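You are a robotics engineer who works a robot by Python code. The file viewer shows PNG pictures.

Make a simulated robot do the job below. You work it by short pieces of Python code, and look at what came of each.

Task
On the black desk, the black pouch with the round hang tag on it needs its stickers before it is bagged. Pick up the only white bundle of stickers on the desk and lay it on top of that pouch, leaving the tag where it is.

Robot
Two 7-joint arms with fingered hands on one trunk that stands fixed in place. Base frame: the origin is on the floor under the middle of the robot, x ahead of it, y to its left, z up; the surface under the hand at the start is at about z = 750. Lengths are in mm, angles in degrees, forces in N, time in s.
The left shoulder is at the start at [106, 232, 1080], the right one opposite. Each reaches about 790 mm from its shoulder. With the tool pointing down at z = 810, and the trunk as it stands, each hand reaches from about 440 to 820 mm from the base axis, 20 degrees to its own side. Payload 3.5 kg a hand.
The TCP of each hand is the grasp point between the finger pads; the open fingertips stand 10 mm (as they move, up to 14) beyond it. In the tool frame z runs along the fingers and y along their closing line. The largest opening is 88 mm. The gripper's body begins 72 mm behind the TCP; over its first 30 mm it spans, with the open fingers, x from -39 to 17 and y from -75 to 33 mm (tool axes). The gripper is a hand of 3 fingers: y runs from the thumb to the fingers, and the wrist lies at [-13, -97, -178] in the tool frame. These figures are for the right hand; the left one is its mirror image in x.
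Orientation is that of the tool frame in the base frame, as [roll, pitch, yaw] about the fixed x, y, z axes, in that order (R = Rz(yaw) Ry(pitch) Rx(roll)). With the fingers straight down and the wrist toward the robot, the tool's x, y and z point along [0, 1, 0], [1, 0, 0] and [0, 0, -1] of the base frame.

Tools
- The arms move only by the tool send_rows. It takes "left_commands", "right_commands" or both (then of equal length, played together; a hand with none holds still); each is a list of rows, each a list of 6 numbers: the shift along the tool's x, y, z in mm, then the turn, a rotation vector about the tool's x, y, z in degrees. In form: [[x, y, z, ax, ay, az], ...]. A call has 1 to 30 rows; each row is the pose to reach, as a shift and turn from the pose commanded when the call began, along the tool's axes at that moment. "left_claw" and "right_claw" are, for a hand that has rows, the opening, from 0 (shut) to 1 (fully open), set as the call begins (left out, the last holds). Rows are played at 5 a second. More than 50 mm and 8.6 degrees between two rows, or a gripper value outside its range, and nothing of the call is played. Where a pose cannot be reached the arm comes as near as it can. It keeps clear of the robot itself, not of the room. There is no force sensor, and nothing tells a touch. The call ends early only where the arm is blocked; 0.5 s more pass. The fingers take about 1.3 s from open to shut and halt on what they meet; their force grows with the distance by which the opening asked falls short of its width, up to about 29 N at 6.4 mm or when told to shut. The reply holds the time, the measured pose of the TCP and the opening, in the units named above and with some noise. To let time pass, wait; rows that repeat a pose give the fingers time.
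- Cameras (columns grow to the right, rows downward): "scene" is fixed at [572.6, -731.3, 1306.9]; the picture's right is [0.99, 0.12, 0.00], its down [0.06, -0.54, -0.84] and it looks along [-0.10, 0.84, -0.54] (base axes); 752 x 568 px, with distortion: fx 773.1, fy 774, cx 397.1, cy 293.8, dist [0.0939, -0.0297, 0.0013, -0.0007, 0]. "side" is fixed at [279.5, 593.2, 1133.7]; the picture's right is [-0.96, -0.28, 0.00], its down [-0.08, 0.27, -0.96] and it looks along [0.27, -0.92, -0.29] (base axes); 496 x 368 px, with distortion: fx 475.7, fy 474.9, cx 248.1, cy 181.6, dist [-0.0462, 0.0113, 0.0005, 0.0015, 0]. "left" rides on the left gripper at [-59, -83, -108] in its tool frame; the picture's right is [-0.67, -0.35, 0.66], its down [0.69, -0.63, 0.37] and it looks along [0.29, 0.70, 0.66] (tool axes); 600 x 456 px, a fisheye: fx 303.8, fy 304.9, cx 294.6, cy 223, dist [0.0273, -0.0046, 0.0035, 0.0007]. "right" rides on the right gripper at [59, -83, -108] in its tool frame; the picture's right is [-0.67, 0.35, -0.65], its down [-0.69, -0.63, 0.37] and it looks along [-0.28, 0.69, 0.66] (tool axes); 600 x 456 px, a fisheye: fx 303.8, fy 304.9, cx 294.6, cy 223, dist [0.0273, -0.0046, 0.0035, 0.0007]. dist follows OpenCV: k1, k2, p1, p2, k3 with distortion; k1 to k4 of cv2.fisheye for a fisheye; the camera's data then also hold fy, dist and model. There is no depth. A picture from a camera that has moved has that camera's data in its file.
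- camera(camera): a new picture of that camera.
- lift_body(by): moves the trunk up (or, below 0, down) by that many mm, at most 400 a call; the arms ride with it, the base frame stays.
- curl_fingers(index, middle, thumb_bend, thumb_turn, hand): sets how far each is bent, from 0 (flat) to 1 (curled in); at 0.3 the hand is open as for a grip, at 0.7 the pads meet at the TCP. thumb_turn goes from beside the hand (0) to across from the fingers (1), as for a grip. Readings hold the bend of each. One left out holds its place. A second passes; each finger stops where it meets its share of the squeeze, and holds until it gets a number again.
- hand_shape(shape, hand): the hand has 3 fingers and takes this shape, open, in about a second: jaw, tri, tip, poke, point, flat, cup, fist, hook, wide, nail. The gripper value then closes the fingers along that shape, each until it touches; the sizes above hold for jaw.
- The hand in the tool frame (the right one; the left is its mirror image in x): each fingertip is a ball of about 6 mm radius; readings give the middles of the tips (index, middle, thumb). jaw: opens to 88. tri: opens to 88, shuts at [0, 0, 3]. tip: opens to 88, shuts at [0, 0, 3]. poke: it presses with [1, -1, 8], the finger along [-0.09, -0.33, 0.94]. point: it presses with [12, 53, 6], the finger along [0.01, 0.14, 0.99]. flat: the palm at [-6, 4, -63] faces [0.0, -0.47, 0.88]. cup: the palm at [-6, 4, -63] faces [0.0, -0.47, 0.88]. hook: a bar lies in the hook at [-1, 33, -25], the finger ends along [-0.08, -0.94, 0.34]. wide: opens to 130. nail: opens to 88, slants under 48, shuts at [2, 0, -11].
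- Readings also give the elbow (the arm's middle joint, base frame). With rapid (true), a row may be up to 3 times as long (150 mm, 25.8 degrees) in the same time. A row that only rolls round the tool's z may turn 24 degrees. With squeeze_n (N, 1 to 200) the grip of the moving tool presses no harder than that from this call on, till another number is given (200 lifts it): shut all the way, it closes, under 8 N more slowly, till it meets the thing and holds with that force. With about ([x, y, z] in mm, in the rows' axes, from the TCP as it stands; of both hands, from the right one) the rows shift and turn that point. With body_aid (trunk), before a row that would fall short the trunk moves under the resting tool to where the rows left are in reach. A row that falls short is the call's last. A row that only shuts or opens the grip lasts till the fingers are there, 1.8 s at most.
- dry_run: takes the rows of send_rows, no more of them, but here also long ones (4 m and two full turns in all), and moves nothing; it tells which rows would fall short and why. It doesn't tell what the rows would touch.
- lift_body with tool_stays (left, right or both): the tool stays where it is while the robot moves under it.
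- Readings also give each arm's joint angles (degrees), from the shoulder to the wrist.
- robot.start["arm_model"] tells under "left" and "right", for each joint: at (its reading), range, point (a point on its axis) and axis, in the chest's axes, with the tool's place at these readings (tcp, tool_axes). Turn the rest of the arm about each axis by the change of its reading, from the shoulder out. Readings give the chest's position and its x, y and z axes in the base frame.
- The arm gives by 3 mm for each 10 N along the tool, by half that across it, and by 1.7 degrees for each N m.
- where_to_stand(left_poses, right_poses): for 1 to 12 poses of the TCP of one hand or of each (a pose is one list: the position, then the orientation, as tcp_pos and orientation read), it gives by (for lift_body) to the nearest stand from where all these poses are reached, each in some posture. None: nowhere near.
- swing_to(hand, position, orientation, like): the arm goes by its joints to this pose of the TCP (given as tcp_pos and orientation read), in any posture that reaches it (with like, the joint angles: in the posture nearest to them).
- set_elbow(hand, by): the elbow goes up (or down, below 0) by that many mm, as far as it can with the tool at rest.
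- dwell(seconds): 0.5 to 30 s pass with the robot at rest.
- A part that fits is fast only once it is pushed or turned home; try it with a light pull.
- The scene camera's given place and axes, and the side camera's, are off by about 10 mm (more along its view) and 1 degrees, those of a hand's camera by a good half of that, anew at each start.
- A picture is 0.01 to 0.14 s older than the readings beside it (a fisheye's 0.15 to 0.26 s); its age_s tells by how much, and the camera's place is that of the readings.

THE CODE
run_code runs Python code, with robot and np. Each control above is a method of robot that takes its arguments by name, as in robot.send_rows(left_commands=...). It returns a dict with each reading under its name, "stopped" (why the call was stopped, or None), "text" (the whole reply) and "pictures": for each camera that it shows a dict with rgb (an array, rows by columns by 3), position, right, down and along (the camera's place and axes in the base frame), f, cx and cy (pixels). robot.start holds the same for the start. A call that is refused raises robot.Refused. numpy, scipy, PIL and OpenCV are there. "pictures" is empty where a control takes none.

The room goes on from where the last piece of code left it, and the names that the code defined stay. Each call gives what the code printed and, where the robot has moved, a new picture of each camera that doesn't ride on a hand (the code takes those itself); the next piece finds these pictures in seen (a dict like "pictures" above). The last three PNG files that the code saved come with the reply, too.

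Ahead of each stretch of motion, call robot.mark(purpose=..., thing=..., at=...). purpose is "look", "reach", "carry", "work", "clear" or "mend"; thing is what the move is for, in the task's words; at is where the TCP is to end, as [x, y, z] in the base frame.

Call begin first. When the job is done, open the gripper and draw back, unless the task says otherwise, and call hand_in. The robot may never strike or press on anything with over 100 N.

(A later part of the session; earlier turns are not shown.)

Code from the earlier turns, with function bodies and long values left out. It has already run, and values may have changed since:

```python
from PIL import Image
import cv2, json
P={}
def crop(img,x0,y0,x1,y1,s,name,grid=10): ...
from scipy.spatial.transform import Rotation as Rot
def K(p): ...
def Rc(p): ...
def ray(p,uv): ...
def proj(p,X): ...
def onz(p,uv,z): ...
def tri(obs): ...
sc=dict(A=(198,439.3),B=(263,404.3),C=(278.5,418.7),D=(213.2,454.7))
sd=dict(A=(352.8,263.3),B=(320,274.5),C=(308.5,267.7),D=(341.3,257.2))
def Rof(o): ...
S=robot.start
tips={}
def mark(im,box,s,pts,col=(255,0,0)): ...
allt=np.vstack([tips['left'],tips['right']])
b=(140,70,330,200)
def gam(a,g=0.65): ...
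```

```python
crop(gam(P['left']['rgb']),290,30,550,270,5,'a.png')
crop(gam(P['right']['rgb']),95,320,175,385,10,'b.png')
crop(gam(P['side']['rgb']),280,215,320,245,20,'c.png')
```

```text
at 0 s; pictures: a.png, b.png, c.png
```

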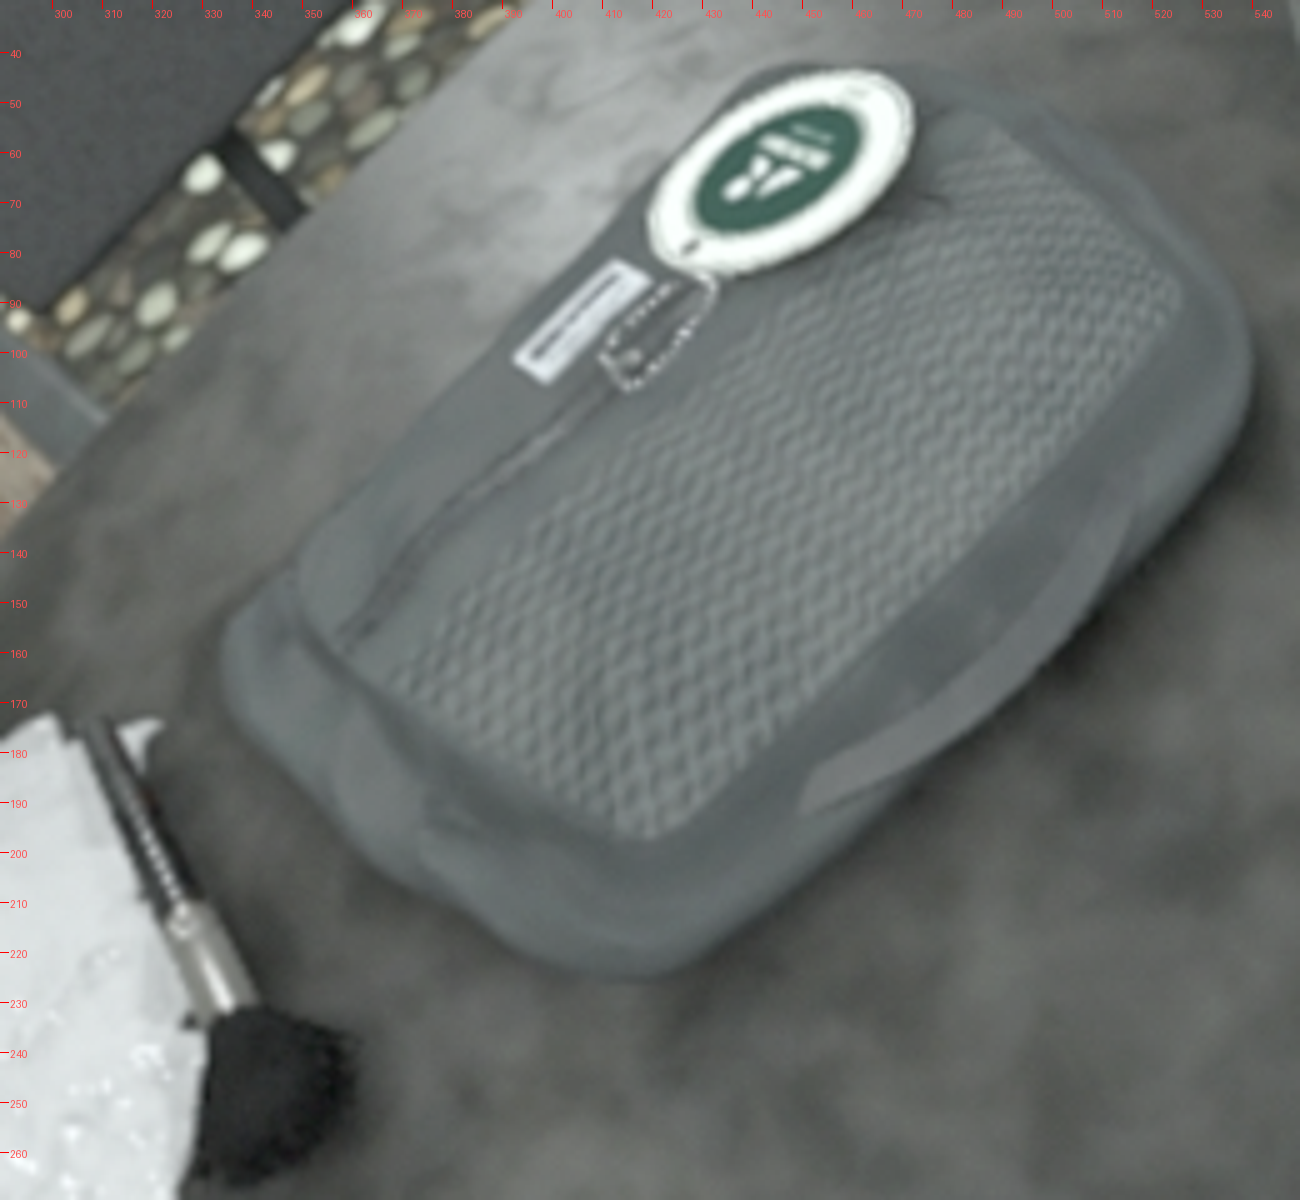

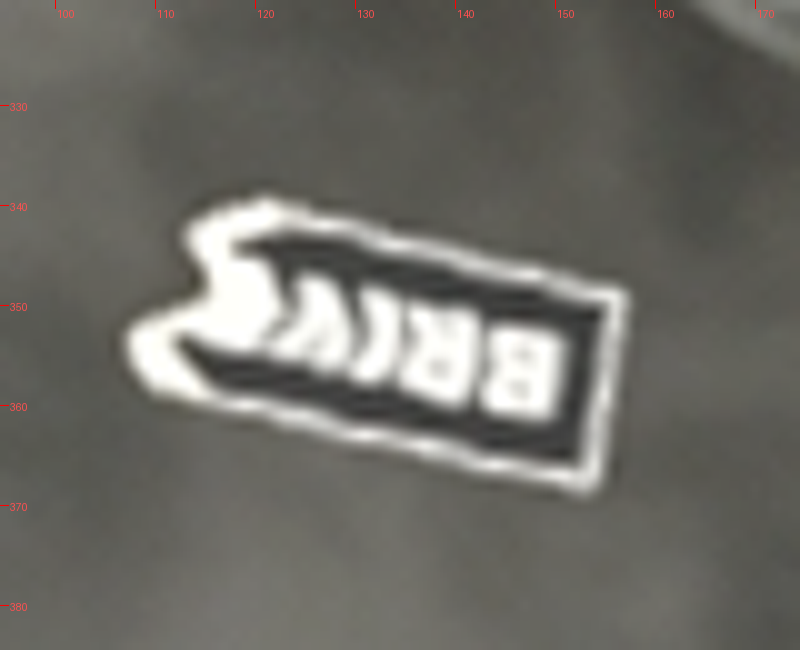

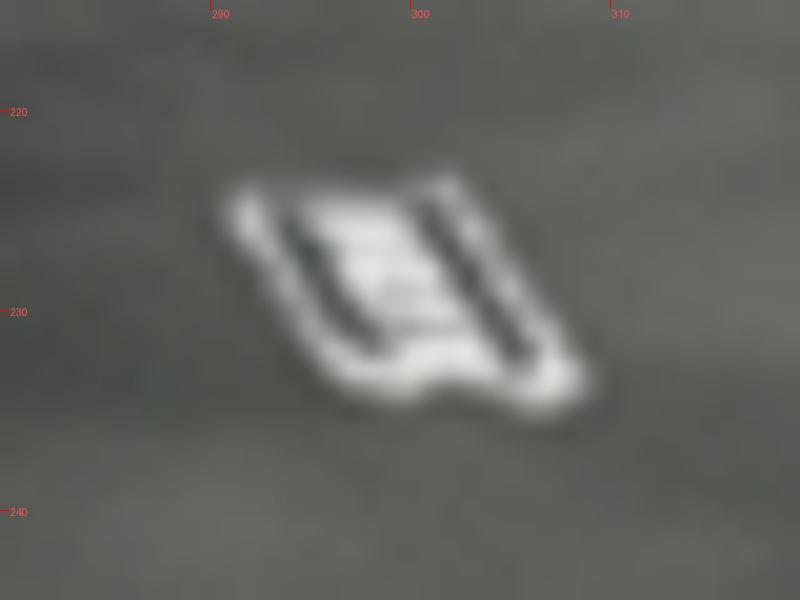

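```python
from scipy.optimize import least_squares
obs={
'A':dict(scene=sc['A'],side=sd['A']),'B':dict(scene=sc['B'],side=sd['B']),'C':dict(scene=sc['C'],side=sd['C']),'D':dict(scene=sc['D'],side=sd['D']),
'tag':dict(scene=(616,432.7),side=(138.5,228.7),right=(168.3,110.7),left=(445.3,63.5)),
'hole':dict(scene=(615.4,407.6),side=(128,236),right=(155,94.2),left=(427.7,78.8)),
'l1':dict(scene=(614.3,372.2),side=(107.2,250.4),right=(133.4,69.5),left=(398.6,106.4)),
'l2':dict(scene=(635.2,377.4),side=(97,250.2),right=(143.3,67.7),left=(392,100.8)),
'l3':dict(scene=(638.3,404.8),right=(159,85),left=(412.7,81)),
'l4':dict(scene=(616,398.2),side=(121.3,239.3),right=(149.5,87.8),left=(419.6,86)),
'bag':dict(scene=(646.3,319.3),right=(101.6,23.3),left=(322.5,174)),
'fer1':dict(scene=(540,286.7),side=(71.5,331),right=(36.8,23.6),left=(335.7,232)),
'fer2':dict(scene=(573.3,293),side=(47,324.5),right=(58.5,20.2),left=(326,211)),
'm1':dict(scene=(489.5,320.5),side=(158,283),right=(37.3,68.5),left=(420.5,196.5)),
'm2':dict(scene=(575.5,319),side=(93,281),right=(83.5,41.5),left=(366,167)),
'm3':dict(scene=(572.5,473),right=(168.5,152),left=(486,53.5)),
'm4':dict(scene=(481.5,444.5),side=(203.5,235.5),right=(117.5,165.5),left=(525.5,88)),
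's1':dict(side=(291.3,224.3),right=(156.8,348.7)),'s2':dict(side=(302,223.4),right=(153.7,368.2)),
}
known=[(tips['right'][2],dict(scene=(216.5,308.5),side=(314.3,99))),(tips['right'][1],dict(scene=(371.5,330.5),right=(327,224.5))),(tips['right'][0],dict(right=(312.5,205.5))),
(tips['left'][2],dict(scene=(354.5,128.5),side=(246,183.5))),(tips['left'][0],dict(scene=(442,134.3),side=(167.5,176),left=(279,216))),(tips['left'][1],dict(side=(161.8,180),left=(264,233)))]
cams=['scene','side','right','left']
def adj(p,d):
    q=dict(p);R=Rc(p);R2=R@Rot.from_rotvec(np.radians(d[3:])).as_matrix()
    q['position']=p['position']+R@d[:3];q['right'],q['down'],q['along']=R2.T;return q
names=list(obs)
X0=np.array([tri([(P[c],uv) for c,uv in obs[n].items()])[0] for n in names])
def res(x):
    Q={c:adj(P[c],x[6*i:6*i+6]) for i,c in enumerate(cams)};X=x[24:].reshape(-1,3);r=[]
    for i,c in enumerate(cams):
        s=np.array([6,6,10,.6,.6,.6])*(1 if i<2 else .55); r+=list(x[6*i:6*i+6]/s)
    for n,Xi in zip(names,X):
        for c,uv in obs[n].items(): r+=list((proj(Q[c],Xi)[0]-uv)/(1.5 if n[0] in 'mf' else .6))
    for Xk,o in known:
        for c,uv in o.items(): r+=list((proj(Q[c],Xk)[0]-uv)/(1.5 if c in('scene','side') else 3))
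    for n in ['s1','s2']: r.append((X[names.index(n)][2]-750.3)/3)
    z=X[:4,2]; r+=list((z-z.mean())/.3)
    return np.array(r)
sol=least_squares(res,np.r_[np.zeros(24),X0.ravel()],loss='soft_l1')
print(sol.cost, sol.x[:24].reshape(4,6).round(2).tolist())
Q={c:adj(P[c],sol.x[6*i:6*i+6]) for i,c in enumerate(cams)}
DC={c:sol.x[6*i:6*i+6] for i,c in enumerate(cams)}
W=dict(zip(names,sol.x[24:].reshape(-1,3)))
for n in names: print(n,W[n],[np.round(proj(Q[c],W[n])[0]-uv,1).tolist() for c,uv in obs[n].items()])
for Xk,o in known: print([(c,np.round(proj(Q[c],Xk)[0]-uv,1).tolist()) for c,uv in o.items()])
ctr=np.mean([W[k] for k in 'ABCD'],0);L=(W['B']-W['A']+W['C']-W['D'])/2;Wd=(W['D']-W['A']+W['C']-W['B'])/2
print(ctr,np.linalg.norm(L),np.linalg.norm(Wd),np.degrees(np.arctan2(L[1],L[0])),np.degrees(np.arctan2(Wd[1],Wd[0])))
for h in [10,11,12,13]: print(h,proj(Q['scene'],W['D']-[0,0,h]),proj(Q['side'],W['B']-[0,0,h]))
```

```text
19.279629826078278 [[-1.28, -2.32, 11.61, -0.62, -0.09, -0.05], [1.76, -1.41, -1.96, 0.11, 0.43, 0.01], [-0.33, 1.18, 9.77, -0.05, 0.03, -0.31], [0.75, -3.59, -1.95, -0.12, 0.03, 0.02]]
A [ 307.8 -184.6  762.6] [[-0.0, -0.0], [-0.1, 0.0]]
B [ 357.4 -127.5  762.6] [[0.1, -0.0], [0.1, -0.1]]
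C [ 379.  -147.1  762.6] [[0.2, 0.0], [0.5, -0.1]]
D [ 329.4 -203.3  762.6] [[0.0, 0.1], [0.0, 0.2]]
tag [ 708.5 -158.4  792.1] [[-0.3, 0.1], [0.1, 0.2], [0.2, 0.0], [-0.5, -0.2]]
hole [ 712.1 -122.4  791.8] [[-0.2, 0.1], [-0.6, -0.0], [-0.1, 0.0], [-0.0, -0.2]]
l1 [718.5 -62.4 788.5] [[-0.1, -0.1], [-0.4, -0.1], [-0.1, 0.1], [0.2, -0.1]]
l2 [739.9 -64.9 785.8] [[0.3, -0.0], [0.0, -0.5], [-0.3, 0.1], [0.2, 0.3]]
l3 [ 736.4 -109.8  787.6] [[0.1, -0.2], [0.1, 0.5], [-0.0, 0.1]]
l4 [ 715.  -106.5  790.5] [[0.1, 0.0], [0.3, 0.4], [-0.1, -0.4], [0.1, -0.3]]
bag [779.7  95.9 750.5] [[-0.1, 0.0], [0.1, 0.0], [-0.1, 0.0]]
fer1 [653.5 131.8 765.2] [[1.9, 0.2], [0.8, -0.6], [-0.1, -0.0], [-0.1, 1.9]]
fer2 [696.3 126.5 762.9] [[2.8, -0.2], [1.3, -0.1], [0.2, -0.6], [0.4, 2.4]]
m1 [586.6  14.5 787.6] [[-1.2, 1.0], [-2.1, -1.0], [-0.6, 0.2], [-0.6, -0.2]]
m2 [685.5  34.8 784.6] [[-0.9, 0.6], [-1.5, -0.2], [-0.5, -0.5], [0.1, -0.8]]
m3 [ 666.2 -207.4  784.3] [[-0.1, 0.1], [2.1, -3.1], [1.9, 1.4]]
m4 [ 584.5 -181.2  784. ] [[-0.1, -0.3], [0.3, 0.1], [0.6, 0.4], [-0.3, 0.3]]
s1 [ 452.6 -369.1  750.1] [[-0.0, -0.0], [-0.0, 0.0]]
s2 [ 430.2 -379.   750.7] [[0.1, 0.1], [0.0, -0.1]]
[('scene', [-0.6, -0.7]), ('side', [-0.4, -0.1])]
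[('scene', [1.0, 0.1]), ('right', [-0.1, -1.3])]
[('right', [-0.5, 1.2])]
[('scene', [-1.1, -0.9]), ('side', [-0.4, -0.2])]
[('scene', [-0.6, 0.9]), ('side', [0.0, 1.0]), ('left', [-0.2, -1.4])]
[('side', [0.4, 0.6]), ('left', [0.8, -2.9])]
[ 343.4 -165.6  762.6] 75.29058091906323 28.868688355791782 48.813041523767026 -41.5371045080578
10 [[214.5 462.3]] [[319.8 279.8]]
11 [[214.6 463. ]] [[319.8 280.3]]
12 [[214.7 463.8]] [[319.8 280.8]]
13 [[214.9 464.5]] [[319.7 281.4]]
at 0 s; pictures: none, as the robot has not moved
```

```python
def rel(p0,R0,p,R):
    return list(R0.T@(np.array(p,float)-p0))+list(np.degrees(Rot.from_matrix(R0.T@R).as_rotvec()))
def Rd(phi): return Rof([180,0,90+phi])
for h in ['right','left']:
    p0=np.array(S[h+'_tcp_pos']);R0=Rof(S[h+'_orientation'])
    for phi,phi2 in [(-41.4,0),(138.6,60),(48.7,20)]:
        rows=[rel(p0,R0,[343.4,-165.6,850],Rd(phi)),rel(p0,R0,[343.4,-165.6,760],Rd(phi)),rel(p0,R0,[343.4,-165.6,850],Rd(phi)),rel(p0,R0,[630,-65,850],Rd(phi2)),rel(p0,R0,[630,-65,798],Rd(phi2))]
        try:
            r=robot.dry_run(**{h+'_commands':rows}); print(h,phi,r['text'])
        except robot.Refused as e: print(h,phi,'ref',e)
        try:
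            r=robot.where_to_stand(**{h+'_poses':[[343.4,-165.6,760,180,0,90+phi],[630,-65,798,180,0,90+phi2]]}); print('   ',r['text'])
        except robot.Refused as e: print(h,phi,'ref',e)
```

```text
right -41.4 right hand would fall short: row 1, 2, 3, 4, 5 (row 1: joint 1, 4 at its end (1 is at the shoulder); short by 126.0 mm and 19.0 degrees; another posture of the arm reaches the last pose; with body_aid the robot looks for a place from which the rows are in reach)
right fingertips at the last pose, as now bent (base frame): [[675.0, -60.0, 798.0], [676.0, -74.0, 797.0], [576.0, -65.0, 799.0]]
    by: 0.0
right 138.6 every row is in reach
right fingertips at the last pose, as now bent (base frame): [[646.0, -20.0, 798.0], [659.0, -26.0, 797.0], [601.0, -109.0, 799.0]]
    by: -100.0
right 48.7 right hand would fall short: row 1, 2, 3, 4, 5 (row 1: joint 1, 4 at its end (1 is at the shoulder); short by 69.0 mm and 12.0 degrees; another posture of the arm reaches the last pose; with body_aid the robot looks for a place from which the rows are in reach)
right fingertips at the last pose, as now bent (base frame): [[670.0, -44.0, 798.0], [676.0, -56.0, 797.0], [579.0, -82.0, 799.0]]
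    by: 0.0
left -41.4 every row is in reach
left fingertips at the last pose, as now bent (base frame): [[677.0, -69.0, 798.0], [678.0, -55.0, 797.0], [578.0, -64.0, 799.0]]
    by: -100.0
left 138.6 left hand would fall short: row 1, 2, 3, 4, 5 (row 1: the arm would meet the robot's body; short by 177.0 mm and 76.0 degrees; the last pose is in reach with the trunk moved by -150.0 mm; with body_aid the robot looks for a place from which the rows are in reach)
left fingertips at the last pose, as now bent (base frame): [[657.0, -24.0, 798.0], [645.0, -16.0, 797.0], [603.0, -107.0, 799.0]]
    by: None
left 48.7 left hand would fall short: row 1, 2, 3, 4 (row 1: the arm would meet the robot's body; short by 112.0 mm and 17.0 degrees; another posture of the arm reaches the last pose; with body_aid the robot looks for a place from which the rows are in reach)
left fingertips at the last pose, as now bent (base frame): [[676.0, -52.0, 798.0], [672.0, -38.0, 797.0], [581.0, -81.0, 799.0]]
    by: None
at 0 s; pictures: scene, side
```

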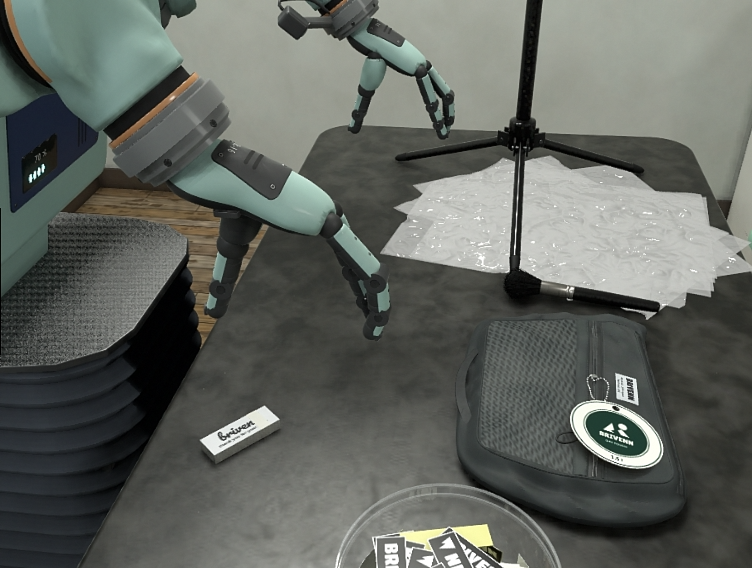

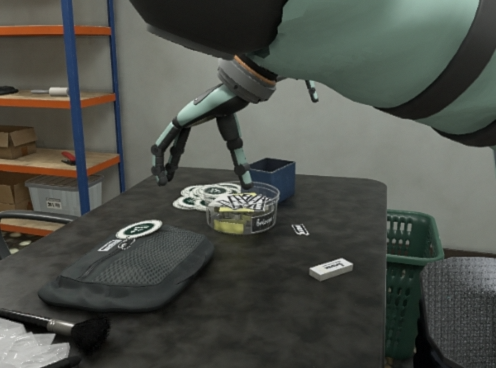

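```python
for uv in [(397,158),(641,170),(515,275)]: print('foot',onz(Q['scene'],uv,755))
for uv in [(85,566),(200,355),(300,170)]: print('desk edge',onz(Q['scene'],uv,750))
print('tub',tri([(Q['scene'],(440,484)),(Q['right'],(180,200))]))
cmd=dict(p=np.array(S['left_tcp_pos'],float),R=Rof([180,0,90]))
def ease(n): 
    t=np.arange(1,n+1)/n; return t*t*(3-2*t)
def bez(pts,n,prof=None):
    pts=np.array(pts,float); T=np.linspace(0,1,400); from math import comb
    k=len(pts)-1; C=sum(comb(k,i)*(T**i*(1-T)**(k-i))[:,None]*pts[i] for i in range(k+1))
    s=np.r_[0,np.cumsum(np.linalg.norm(np.diff(C,axis=0),axis=1))]; e=ease(n) if prof is None else prof
    return np.array([np.interp(e*s[-1],s,C[:,j]) for j in range(3)]).T,e
def mkrows(ps,Rs): return [[float(v) for v in rel(cmd['p'],cmd['R'],p,R)] for p,R in zip(ps,Rs)]
PH=-41.3
# thumb at x=0, fingers at -5 and +9: grip centre about at the TCP
G=np.array([ctr[0],ctr[1],0])
pre=G+[0,0,815]
ps,e=bez([cmd['p'],[400,-60,950],G+[0,0,890],pre],13)
Rs=[Rd(PH*min(1,t/0.9)) for t in e]
rows=mkrows(ps,Rs)
print(ps,np.linalg.norm(np.diff(np.vstack([cmd['p'],ps]),axis=0),axis=1))
extra=mkrows([G+[0,0,790],G+[0,0,760],G+[0,0,800],[450,-130,850],[630,-65,840],[630,-65,798]],[Rd(PH)]*3+[Rd(-30),Rd(-10),Rd(-10)])
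print(robot.dry_run(left_commands=rows+extra)['text'])
```

```text
foot [416.9 540.9 755. ]
foot [832.1 536.3 755. ]
foot [620.6 173.4 755. ]
desk edge [ 259.6 -325.8  750. ]
desk edge [257.7 -38.8 750. ]
desk edge [256.4 481.  750. ]
tub (array([ 560.7, -280.1,  846. ]), [13.2, 13.2])
[[ 469.    92.3  980.1]
 [ 462.1   77.3  976.9]
 [ 451.7   54.6  971.6]
 [ 438.4   26.1  964. ]
 [ 423.1   -6.3  953.9]
 [ 406.6  -40.5  941. ]
 [ 389.9  -74.6  925. ]
 [ 374.1 -106.2  906. ]
 [ 360.5 -132.9  884. ]
 [ 350.5 -152.2  860.1]
 [ 345.1 -162.4  837.4]
 [ 343.5 -165.4  821. ]
 [ 343.4 -165.6  815. ]] [ 6.  16.8 25.5 32.4 37.2 40.2 41.1 40.2 37.2 32.3 25.4 16.7  6. ]
every row is in reach
left fingertips at the last pose, as now bent (base frame): [[675.0, -77.0, 798.0], [679.0, -64.0, 797.0], [579.0, -55.0, 799.0]]
at 0 s; pictures: scene, side
```

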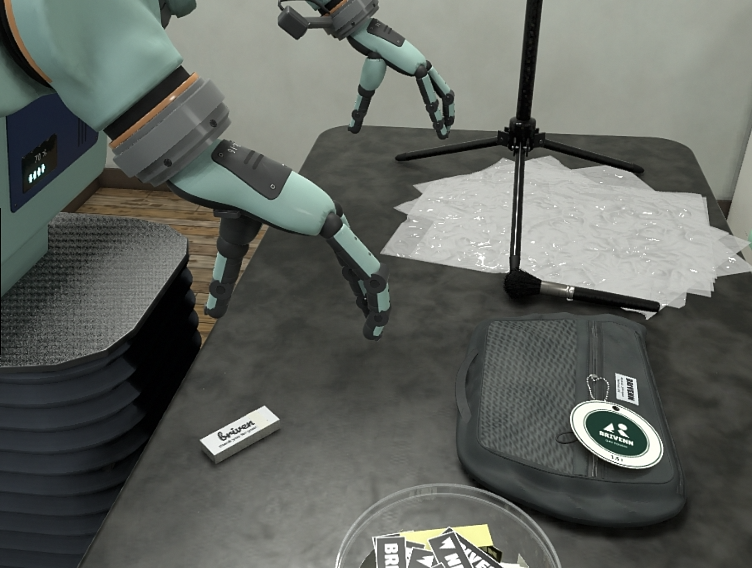

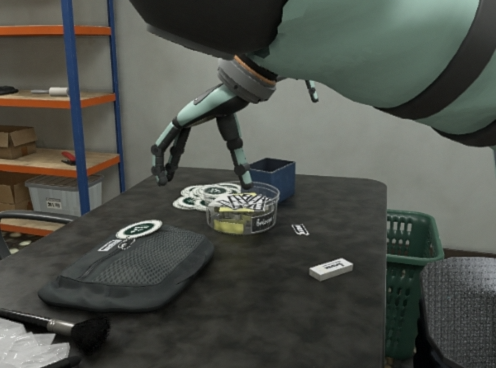

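```python
def go(ps,Rs,**kw):
    r=robot.send_rows(left_commands=mkrows(ps,Rs),**kw)
    cmd['p']=np.array(ps[-1],float);cmd['R']=Rs[-1]
    print(r['text']); return r
robot.mark(purpose='reach',thing='white bundle of stickers',at=[float(G[0]),float(G[1]),764.0])
r=go(ps,Rs,left_claw=0.56)
r1=robot.camera(camera='left');H1=r1['pictures']['left']
HQ1=adj(H1,DC['left'])
bund=np.array([W[k] for k in 'ABCD'])
def tipsof(r): return np.array(r['left_tcp_pos'])+np.array(r['left_fingertips'])@Rof(r['left_orientation']).T
b=(0,0,600,456)
im=crop(H1['rgb'],*b,2,None,50);mark(im,b,2,proj(HQ1,bund));mark(im,b,2,proj(HQ1,tipsof(r1)),(0,255,0)).save('a.png')
print(tipsof(r1),proj(HQ1,bund))
```

```text
t: 3.6
left_tcp_pos: [341.6, -164.3, 817.1]
left_orientation: [179.8, 0.1, 49.0]
left_width: 49.5
left_shape: jaw
left_bend: [0.48, 0.48, 0.47, 1.0]
left_fingertips: [[-5.0, 31.3, 3.2], [9.0, 31.7, 2.1], [-0.1, -31.0, 3.2]]
left_joint angles: [101.7, 12.6, -85.5, 113.1, 71.0, -92.3, 116.1]
left_elbow: [399.3, 166.4, 1046.4]
right_tcp_pos: [459.4, -336.2, 1030.3]
right_orientation: [-180.0, -0.1, 89.8]
right_width: 87.4
right_shape: jaw
right_bend: [0.3, 0.3, 0.3, 0.97]
right_fingertips: [[4.5, 48.6, 1.9], [-9.5, 50.1, 3.2], [0.1, -50.2, 1.2]]
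right_joint angles: [26.5, 105.3, 12.6, 124.2, 116.0, -88.2, 71.7]
right_elbow: [138.1, -524.2, 1148.0]
left joints allow a turn about the tool's z of: [160.0, -40.0]
trunk travel left (down, up): [-150.0, 305.0]
chest position: [47.5, -2.0, 1067.2]
chest axes: [[0.9691, 0.0004, -0.2465], [0.0, 1.0, 0.0019], [0.2465, -0.0018, 0.9691]]
Traceback (most recent call last):
  File "code9", line 13, in <module>
    im=crop(H1['rgb'],*b,2,None,50);mark(im,b,2,proj(HQ1,bund));mark(im,b,2,proj(HQ1,tipsof(r1)),(0,255,0)).save('a.png')
                                                                                     ~~~~~~^^^^
  File "code9", line 11, in tipsof
    def tipsof(r): return np.array(r['left_tcp_pos'])+np.array(r['left_fingertips'])@Rof(r['left_orientation']).T
                                   ~^^^^^^^^^^^^^^^^
KeyError: 'left_tcp_pos'
at 4 s; pictures: scene, side
```

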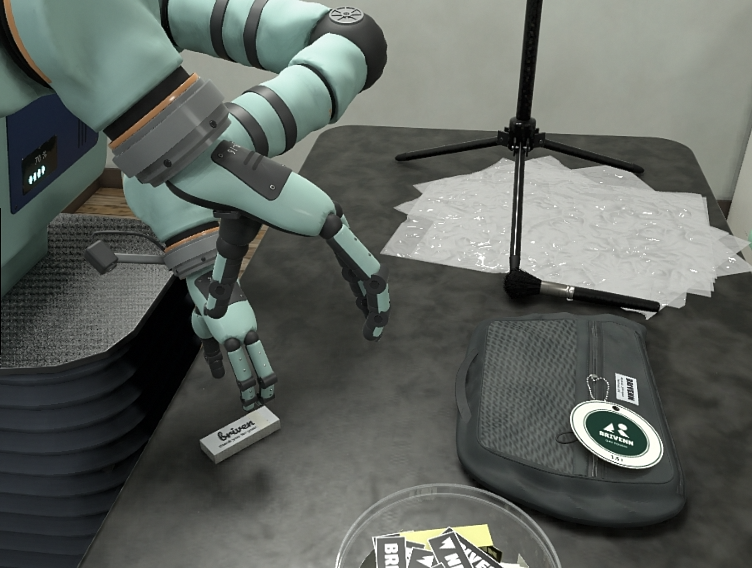

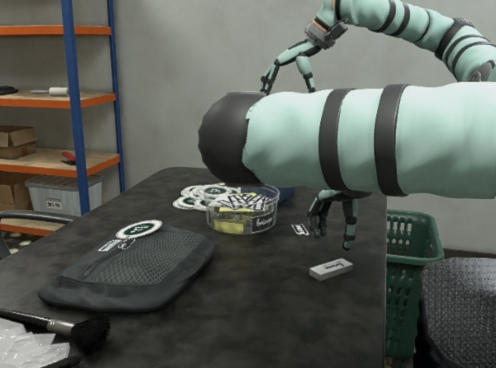

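```python
print(r1['text'], H1['position'])
T=tipsof(r)
b=(0,0,600,456)
im=crop(H1['rgb'],*b,2,None,50);mark(im,b,2,proj(HQ1,bund));mark(im,b,2,proj(HQ1,T),(0,255,0)).save('a.png')
print(T,proj(HQ1,bund))
b=(180,330,300,475);im=crop(gam(seen['scene']['rgb']),*b,7,None);mark(im,b,7,proj(Q['scene'],bund));mark(im,b,7,proj(Q['scene'],T),(0,255,0)).save('b.png')
b=(290,195,380,290);im=crop(gam(seen['side']['rgb']),*b,10,None);mark(im,b,10,proj(Q['side'],bund));mark(im,b,10,proj(Q['side'],T),(0,255,0)).save('c.png')
```

```text
taken [ 240.9 -153.2  926.7]
[[ 361.9 -188.6  814. ]
 [ 371.4 -178.3  815.1]
 [ 318.1 -144.   813.8]] [[412.9 279.9]
 [321.7 352.8]
 [305.9 317. ]
 [387.5 246.7]]
at 4 s; pictures: a.png, b.png, c.png
```

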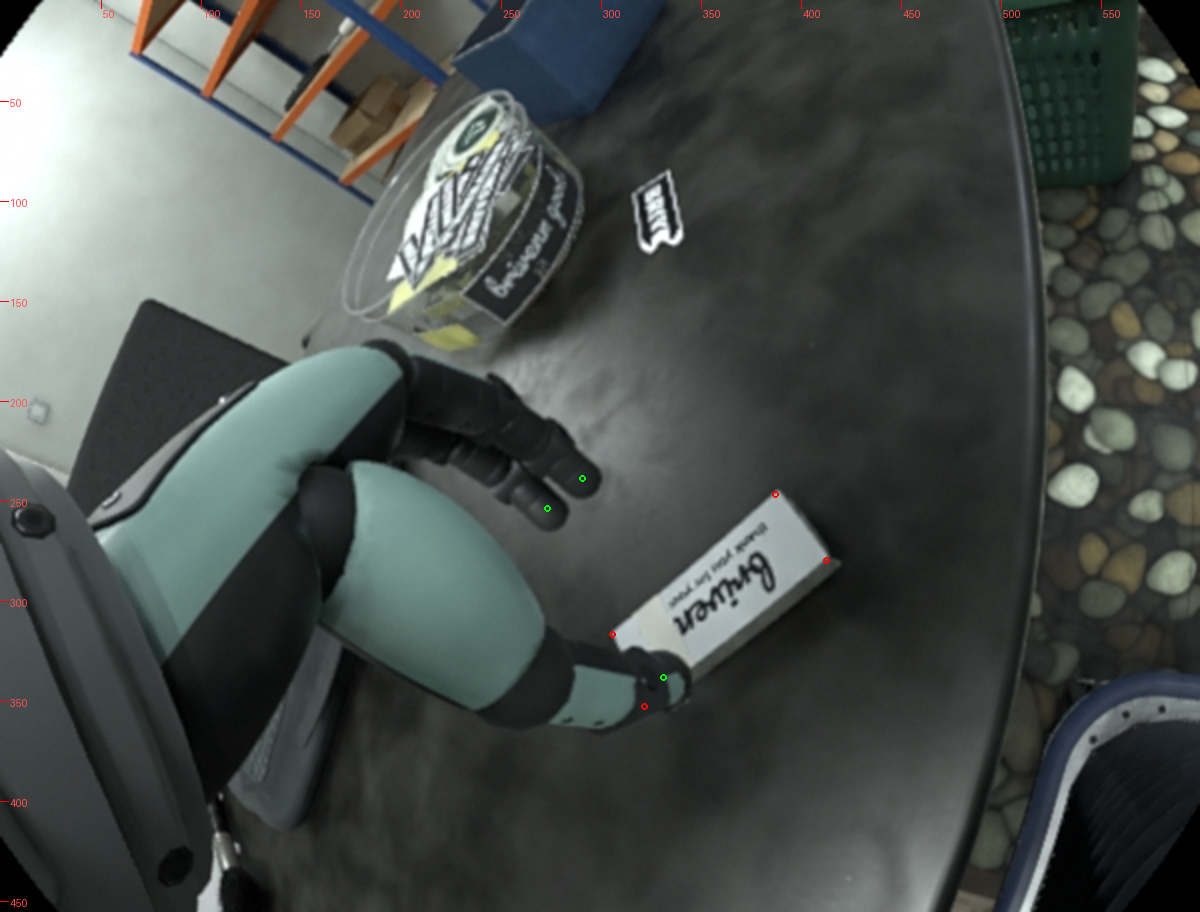

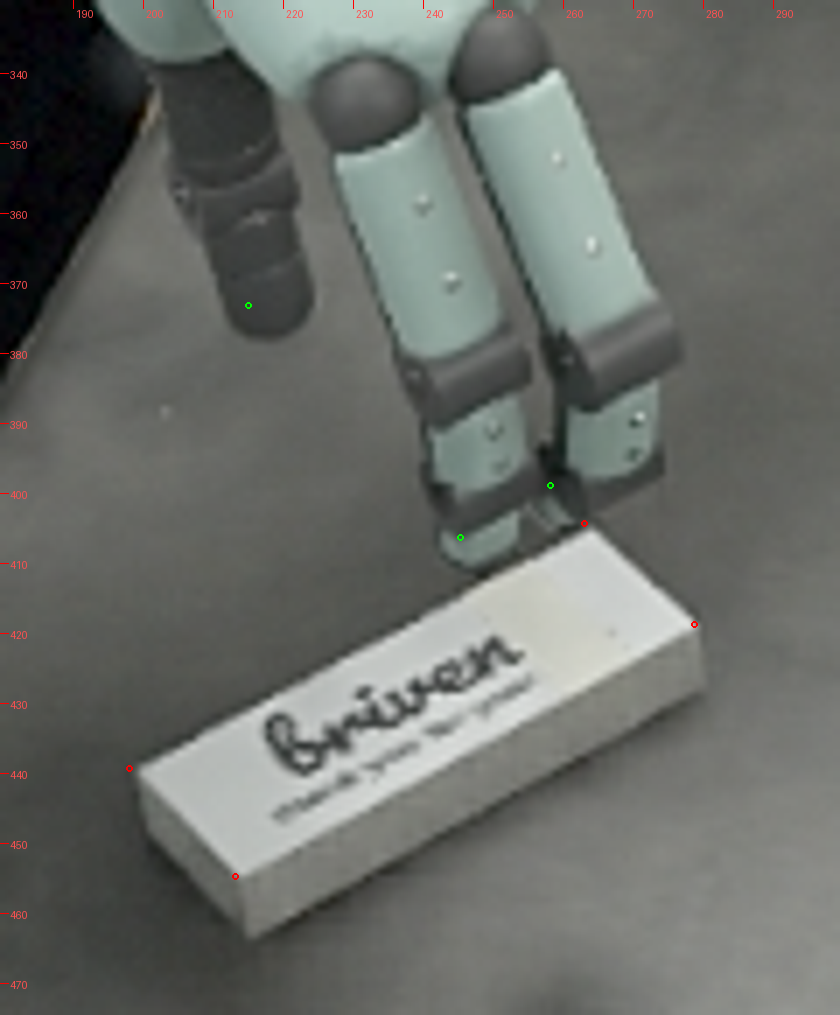

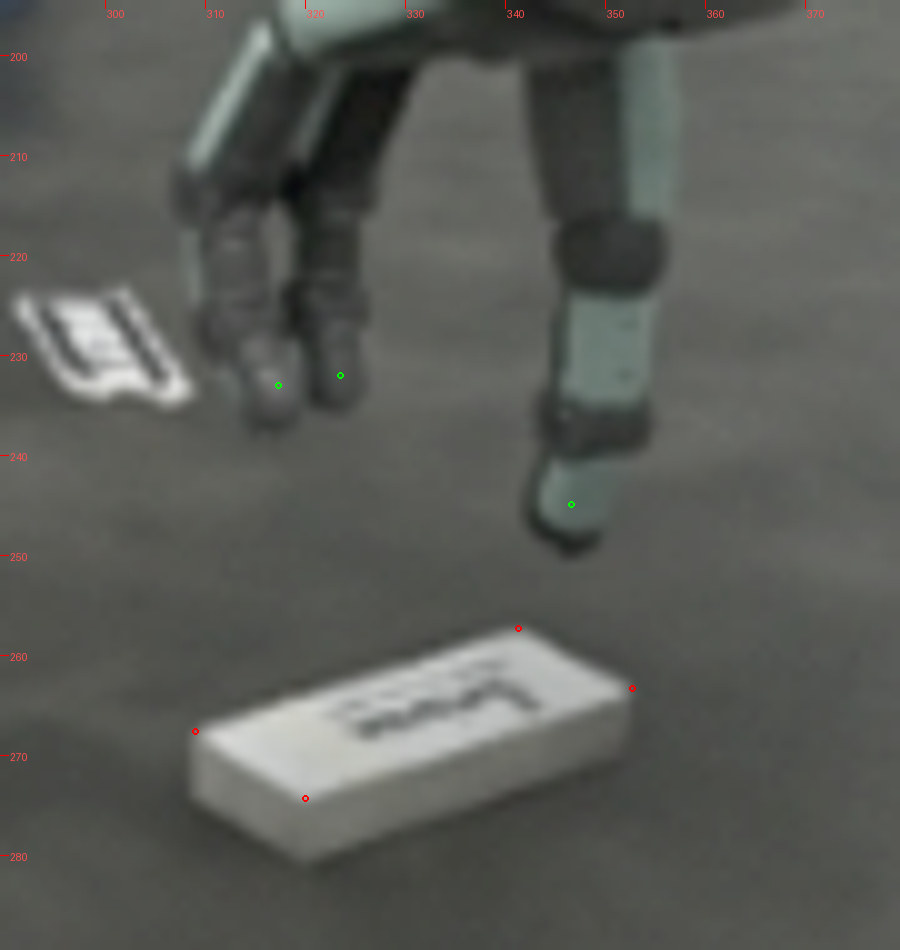

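```python
tgt=G+[1.0,-0.8,759.5]
ps,e=bez([cmd['p'],tgt],6)
r=go(ps,[Rd(PH)]*6)
H2=robot.camera(camera='left')['pictures']['left'];HQ2=adj(H2,DC['left'])
T=tipsof(r);print(T,H2['position'])
b=(200,150,450,400)
im=crop(gam(H2['rgb']),*b,4,None,50);mark(im,b,4,proj(HQ2,bund));mark(im,b,4,proj(HQ2,T),(0,255,0)).save('a.png')
s2=robot.camera(camera='scene')['pictures']['scene'];d2=robot.camera(camera='side')['pictures']['side']
b=(180,370,300,485);im=crop(gam(s2['rgb']),*b,7,None);mark(im,b,7,proj(Q['scene'],bund));mark(im,b,7,proj(Q['scene'],T),(0,255,0)).save('b.png')
b=(290,220,380,300);im=crop(gam(d2['rgb']),*b,10,None);mark(im,b,10,proj(Q['side'],bund));mark(im,b,10,proj(Q['side'],T),(0,255,0)).save('c.png')
```

```text
t: 5.2
left_tcp_pos: [342.3, -166.4, 762.1]
left_orientation: [179.9, 0.0, 48.9]
left_width: 49.5
left_shape: jaw
left_bend: [0.48, 0.48, 0.47, 1.0]
left_fingertips: [[-5.0, 31.3, 3.2], [9.0, 31.7, 2.1], [-0.1, -31.0, 3.2]]
left_joint angles: [95.1, 10.0, -90.8, 109.0, 61.7, -88.9, 115.1]
left_elbow: [395.3, 163.6, 1003.9]
right_tcp_pos: [459.4, -336.2, 1030.3]
right_orientation: [-180.0, -0.1, 89.8]
right_width: 87.4
right_shape: jaw
right_bend: [0.3, 0.3, 0.3, 0.97]
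right_fingertips: [[4.5, 48.6, 1.9], [-9.5, 50.1, 3.2], [0.1, -50.2, 1.2]]
right_joint angles: [26.5, 105.3, 12.6, 124.2, 116.0, -88.2, 71.7]
right_elbow: [138.1, -524.2, 1148.0]
left joints allow a turn about the tool's z of: [50.0, -40.0]
trunk travel left (down, up): [-150.0, 305.0]
chest position: [47.5, -1.9, 1067.2]
chest axes: [[0.9691, 0.0004, -0.2466], [0.0, 1.0, 0.0018], [0.2466, -0.0017, 0.9691]]
[[ 362.6 -190.7  759. ]
 [ 372.1 -180.5  760.1]
 [ 318.9 -146.1  758.8]] [ 241.  -155.8  869.4]
at 5 s; pictures: scene, side, a.png, b.png, c.png
```

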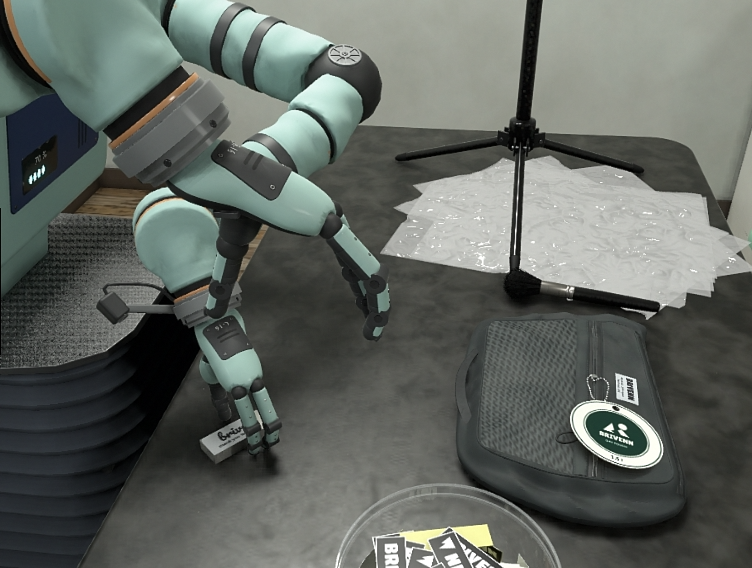

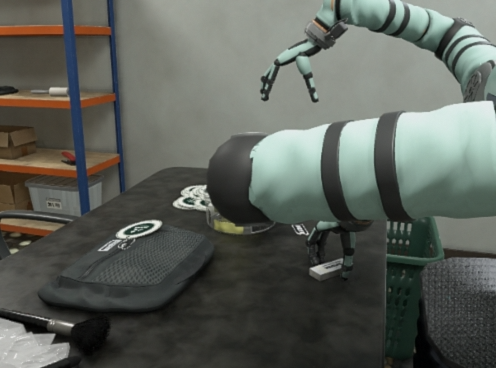

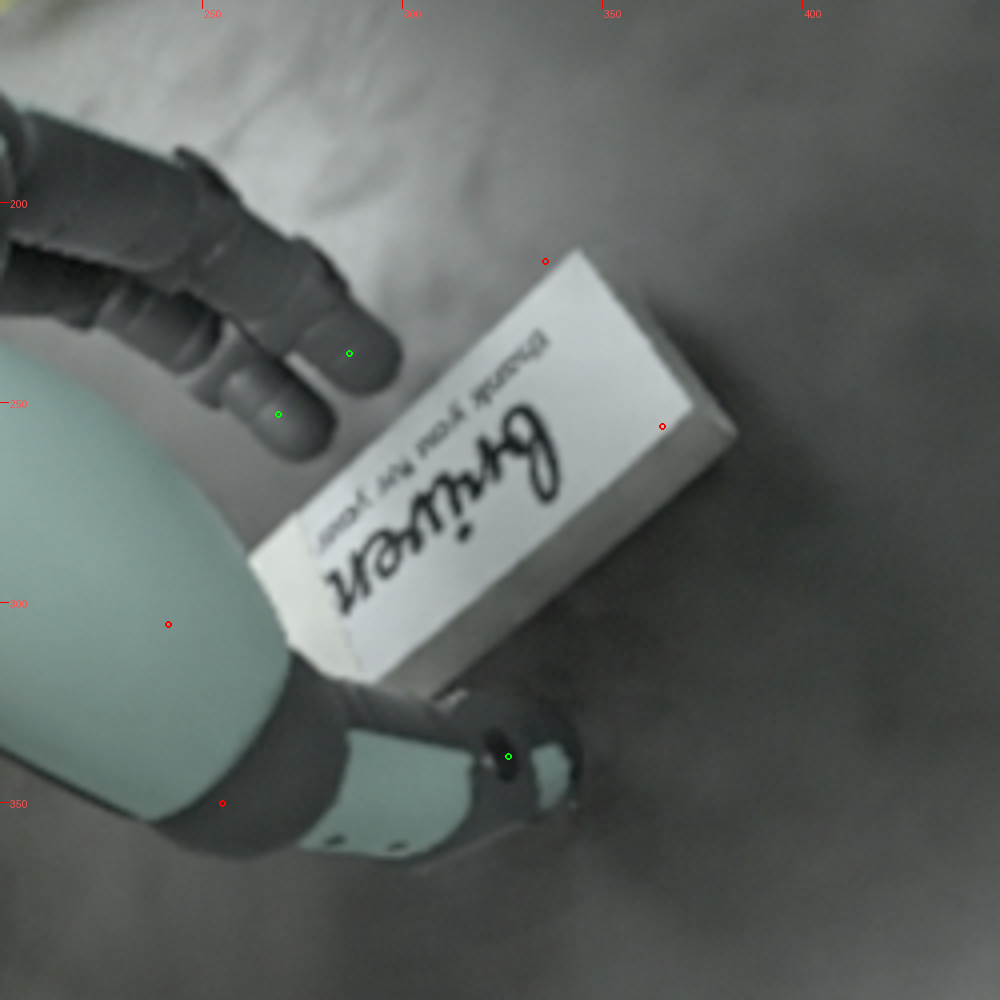

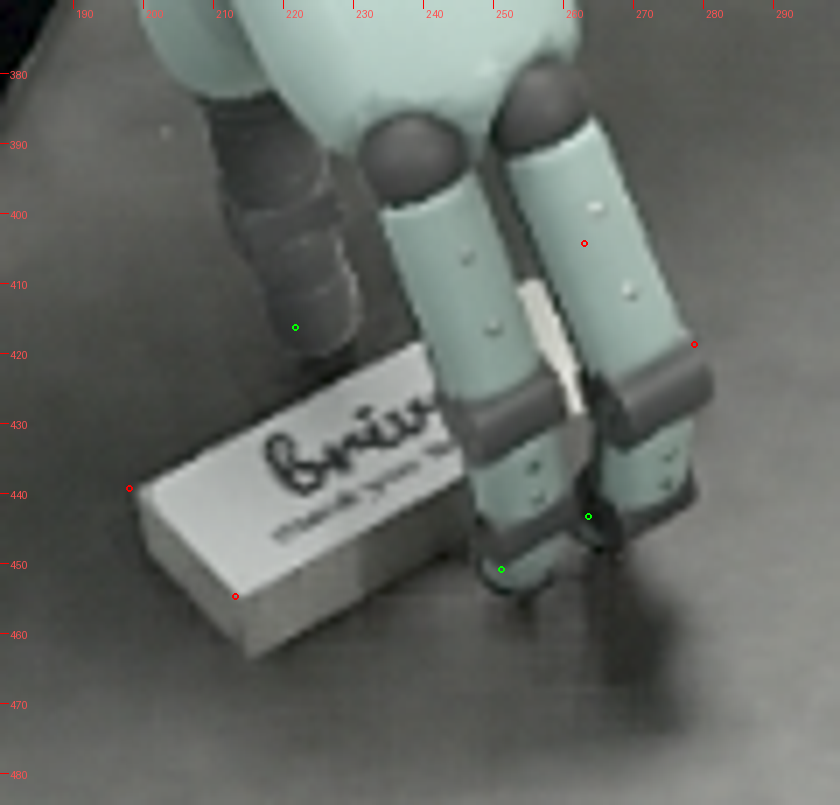

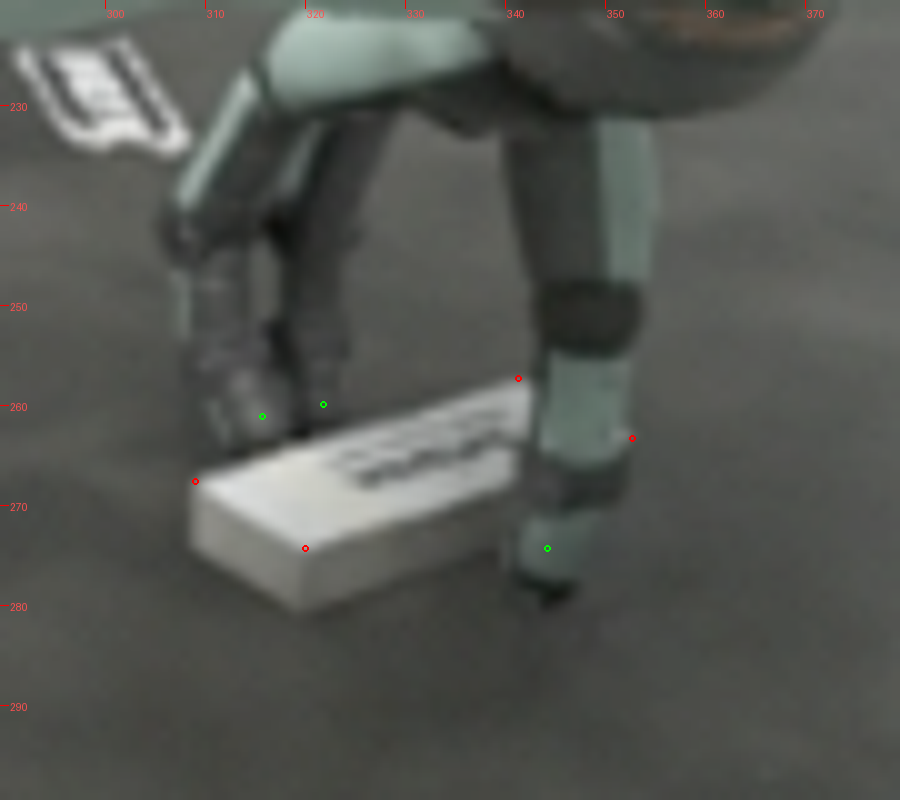

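```python
tgt=cmd['p']+[0,0,-1.5]
r=go([tgt]*4,[Rd(PH)]*4,left_claw=0.0,squeeze_n=10)
H3=robot.camera(camera='left')['pictures']['left'];HQ3=adj(H3,DC['left'])
T=tipsof(r);print(T,H3['position']); rg=r
b=(200,150,450,400)
im=crop(gam(H3['rgb']),*b,4,None,50);mark(im,b,4,proj(HQ3,bund));mark(im,b,4,proj(HQ3,T),(0,255,0)).save('a.png')
s2=robot.camera(camera='scene')['pictures']['scene'];d2=robot.camera(camera='side')['pictures']['side']
b=(180,370,300,485);im=crop(gam(s2['rgb']),*b,7,None);mark(im,b,7,proj(Q['scene'],bund));mark(im,b,7,proj(Q['scene'],T),(0,255,0)).save('b.png')
b=(290,220,380,300);im=crop(gam(d2['rgb']),*b,10,None);mark(im,b,10,proj(Q['side'],bund));mark(im,b,10,proj(Q['side'],T),(0,255,0)).save('c.png')
```

```text
t: 6.4
left_tcp_pos: [341.9, -166.2, 760.3]
left_orientation: [180.0, 0.1, 48.9]
left_width: 22.8
left_shape: jaw
left_bend: [0.6, 0.6, 0.58, 1.0]
left_fingertips: [[-4.3, 15.7, 3.4], [9.8, 16.1, 4.3], [0.0, -22.2, 3.5]]
left_joint angles: [95.0, 10.0, -90.9, 108.8, 61.7, -88.7, 114.9]
left_elbow: [395.3, 163.6, 1003.9]
right_tcp_pos: [459.2, -336.2, 1030.3]
right_orientation: [-180.0, -0.1, 89.8]
right_width: 87.4
right_shape: jaw
right_bend: [0.3, 0.3, 0.3, 0.97]
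right_fingertips: [[4.5, 48.6, 1.9], [-9.5, 50.1, 3.2], [0.1, -50.2, 1.2]]
right_joint angles: [26.5, 105.3, 12.6, 124.1, 116.0, -88.1, 71.7]
right_elbow: [138.1, -524.2, 1148.0]
left joints allow a turn about the tool's z of: [50.0, -40.0]
trunk travel left (down, up): [-150.0, 305.0]
chest position: [47.1, -1.8, 1067.2]
chest axes: [[0.9692, 0.0004, -0.2462], [0.0, 1.0, 0.0017], [0.2462, -0.0017, 0.9692]]
[[ 350.9 -179.8  756.9]
 [ 360.5 -169.4  756. ]
 [ 325.2 -151.6  756.8]] [ 239.9 -155.7  868.9]
at 6 s; pictures: scene, side, a.png, b.png, c.png
```

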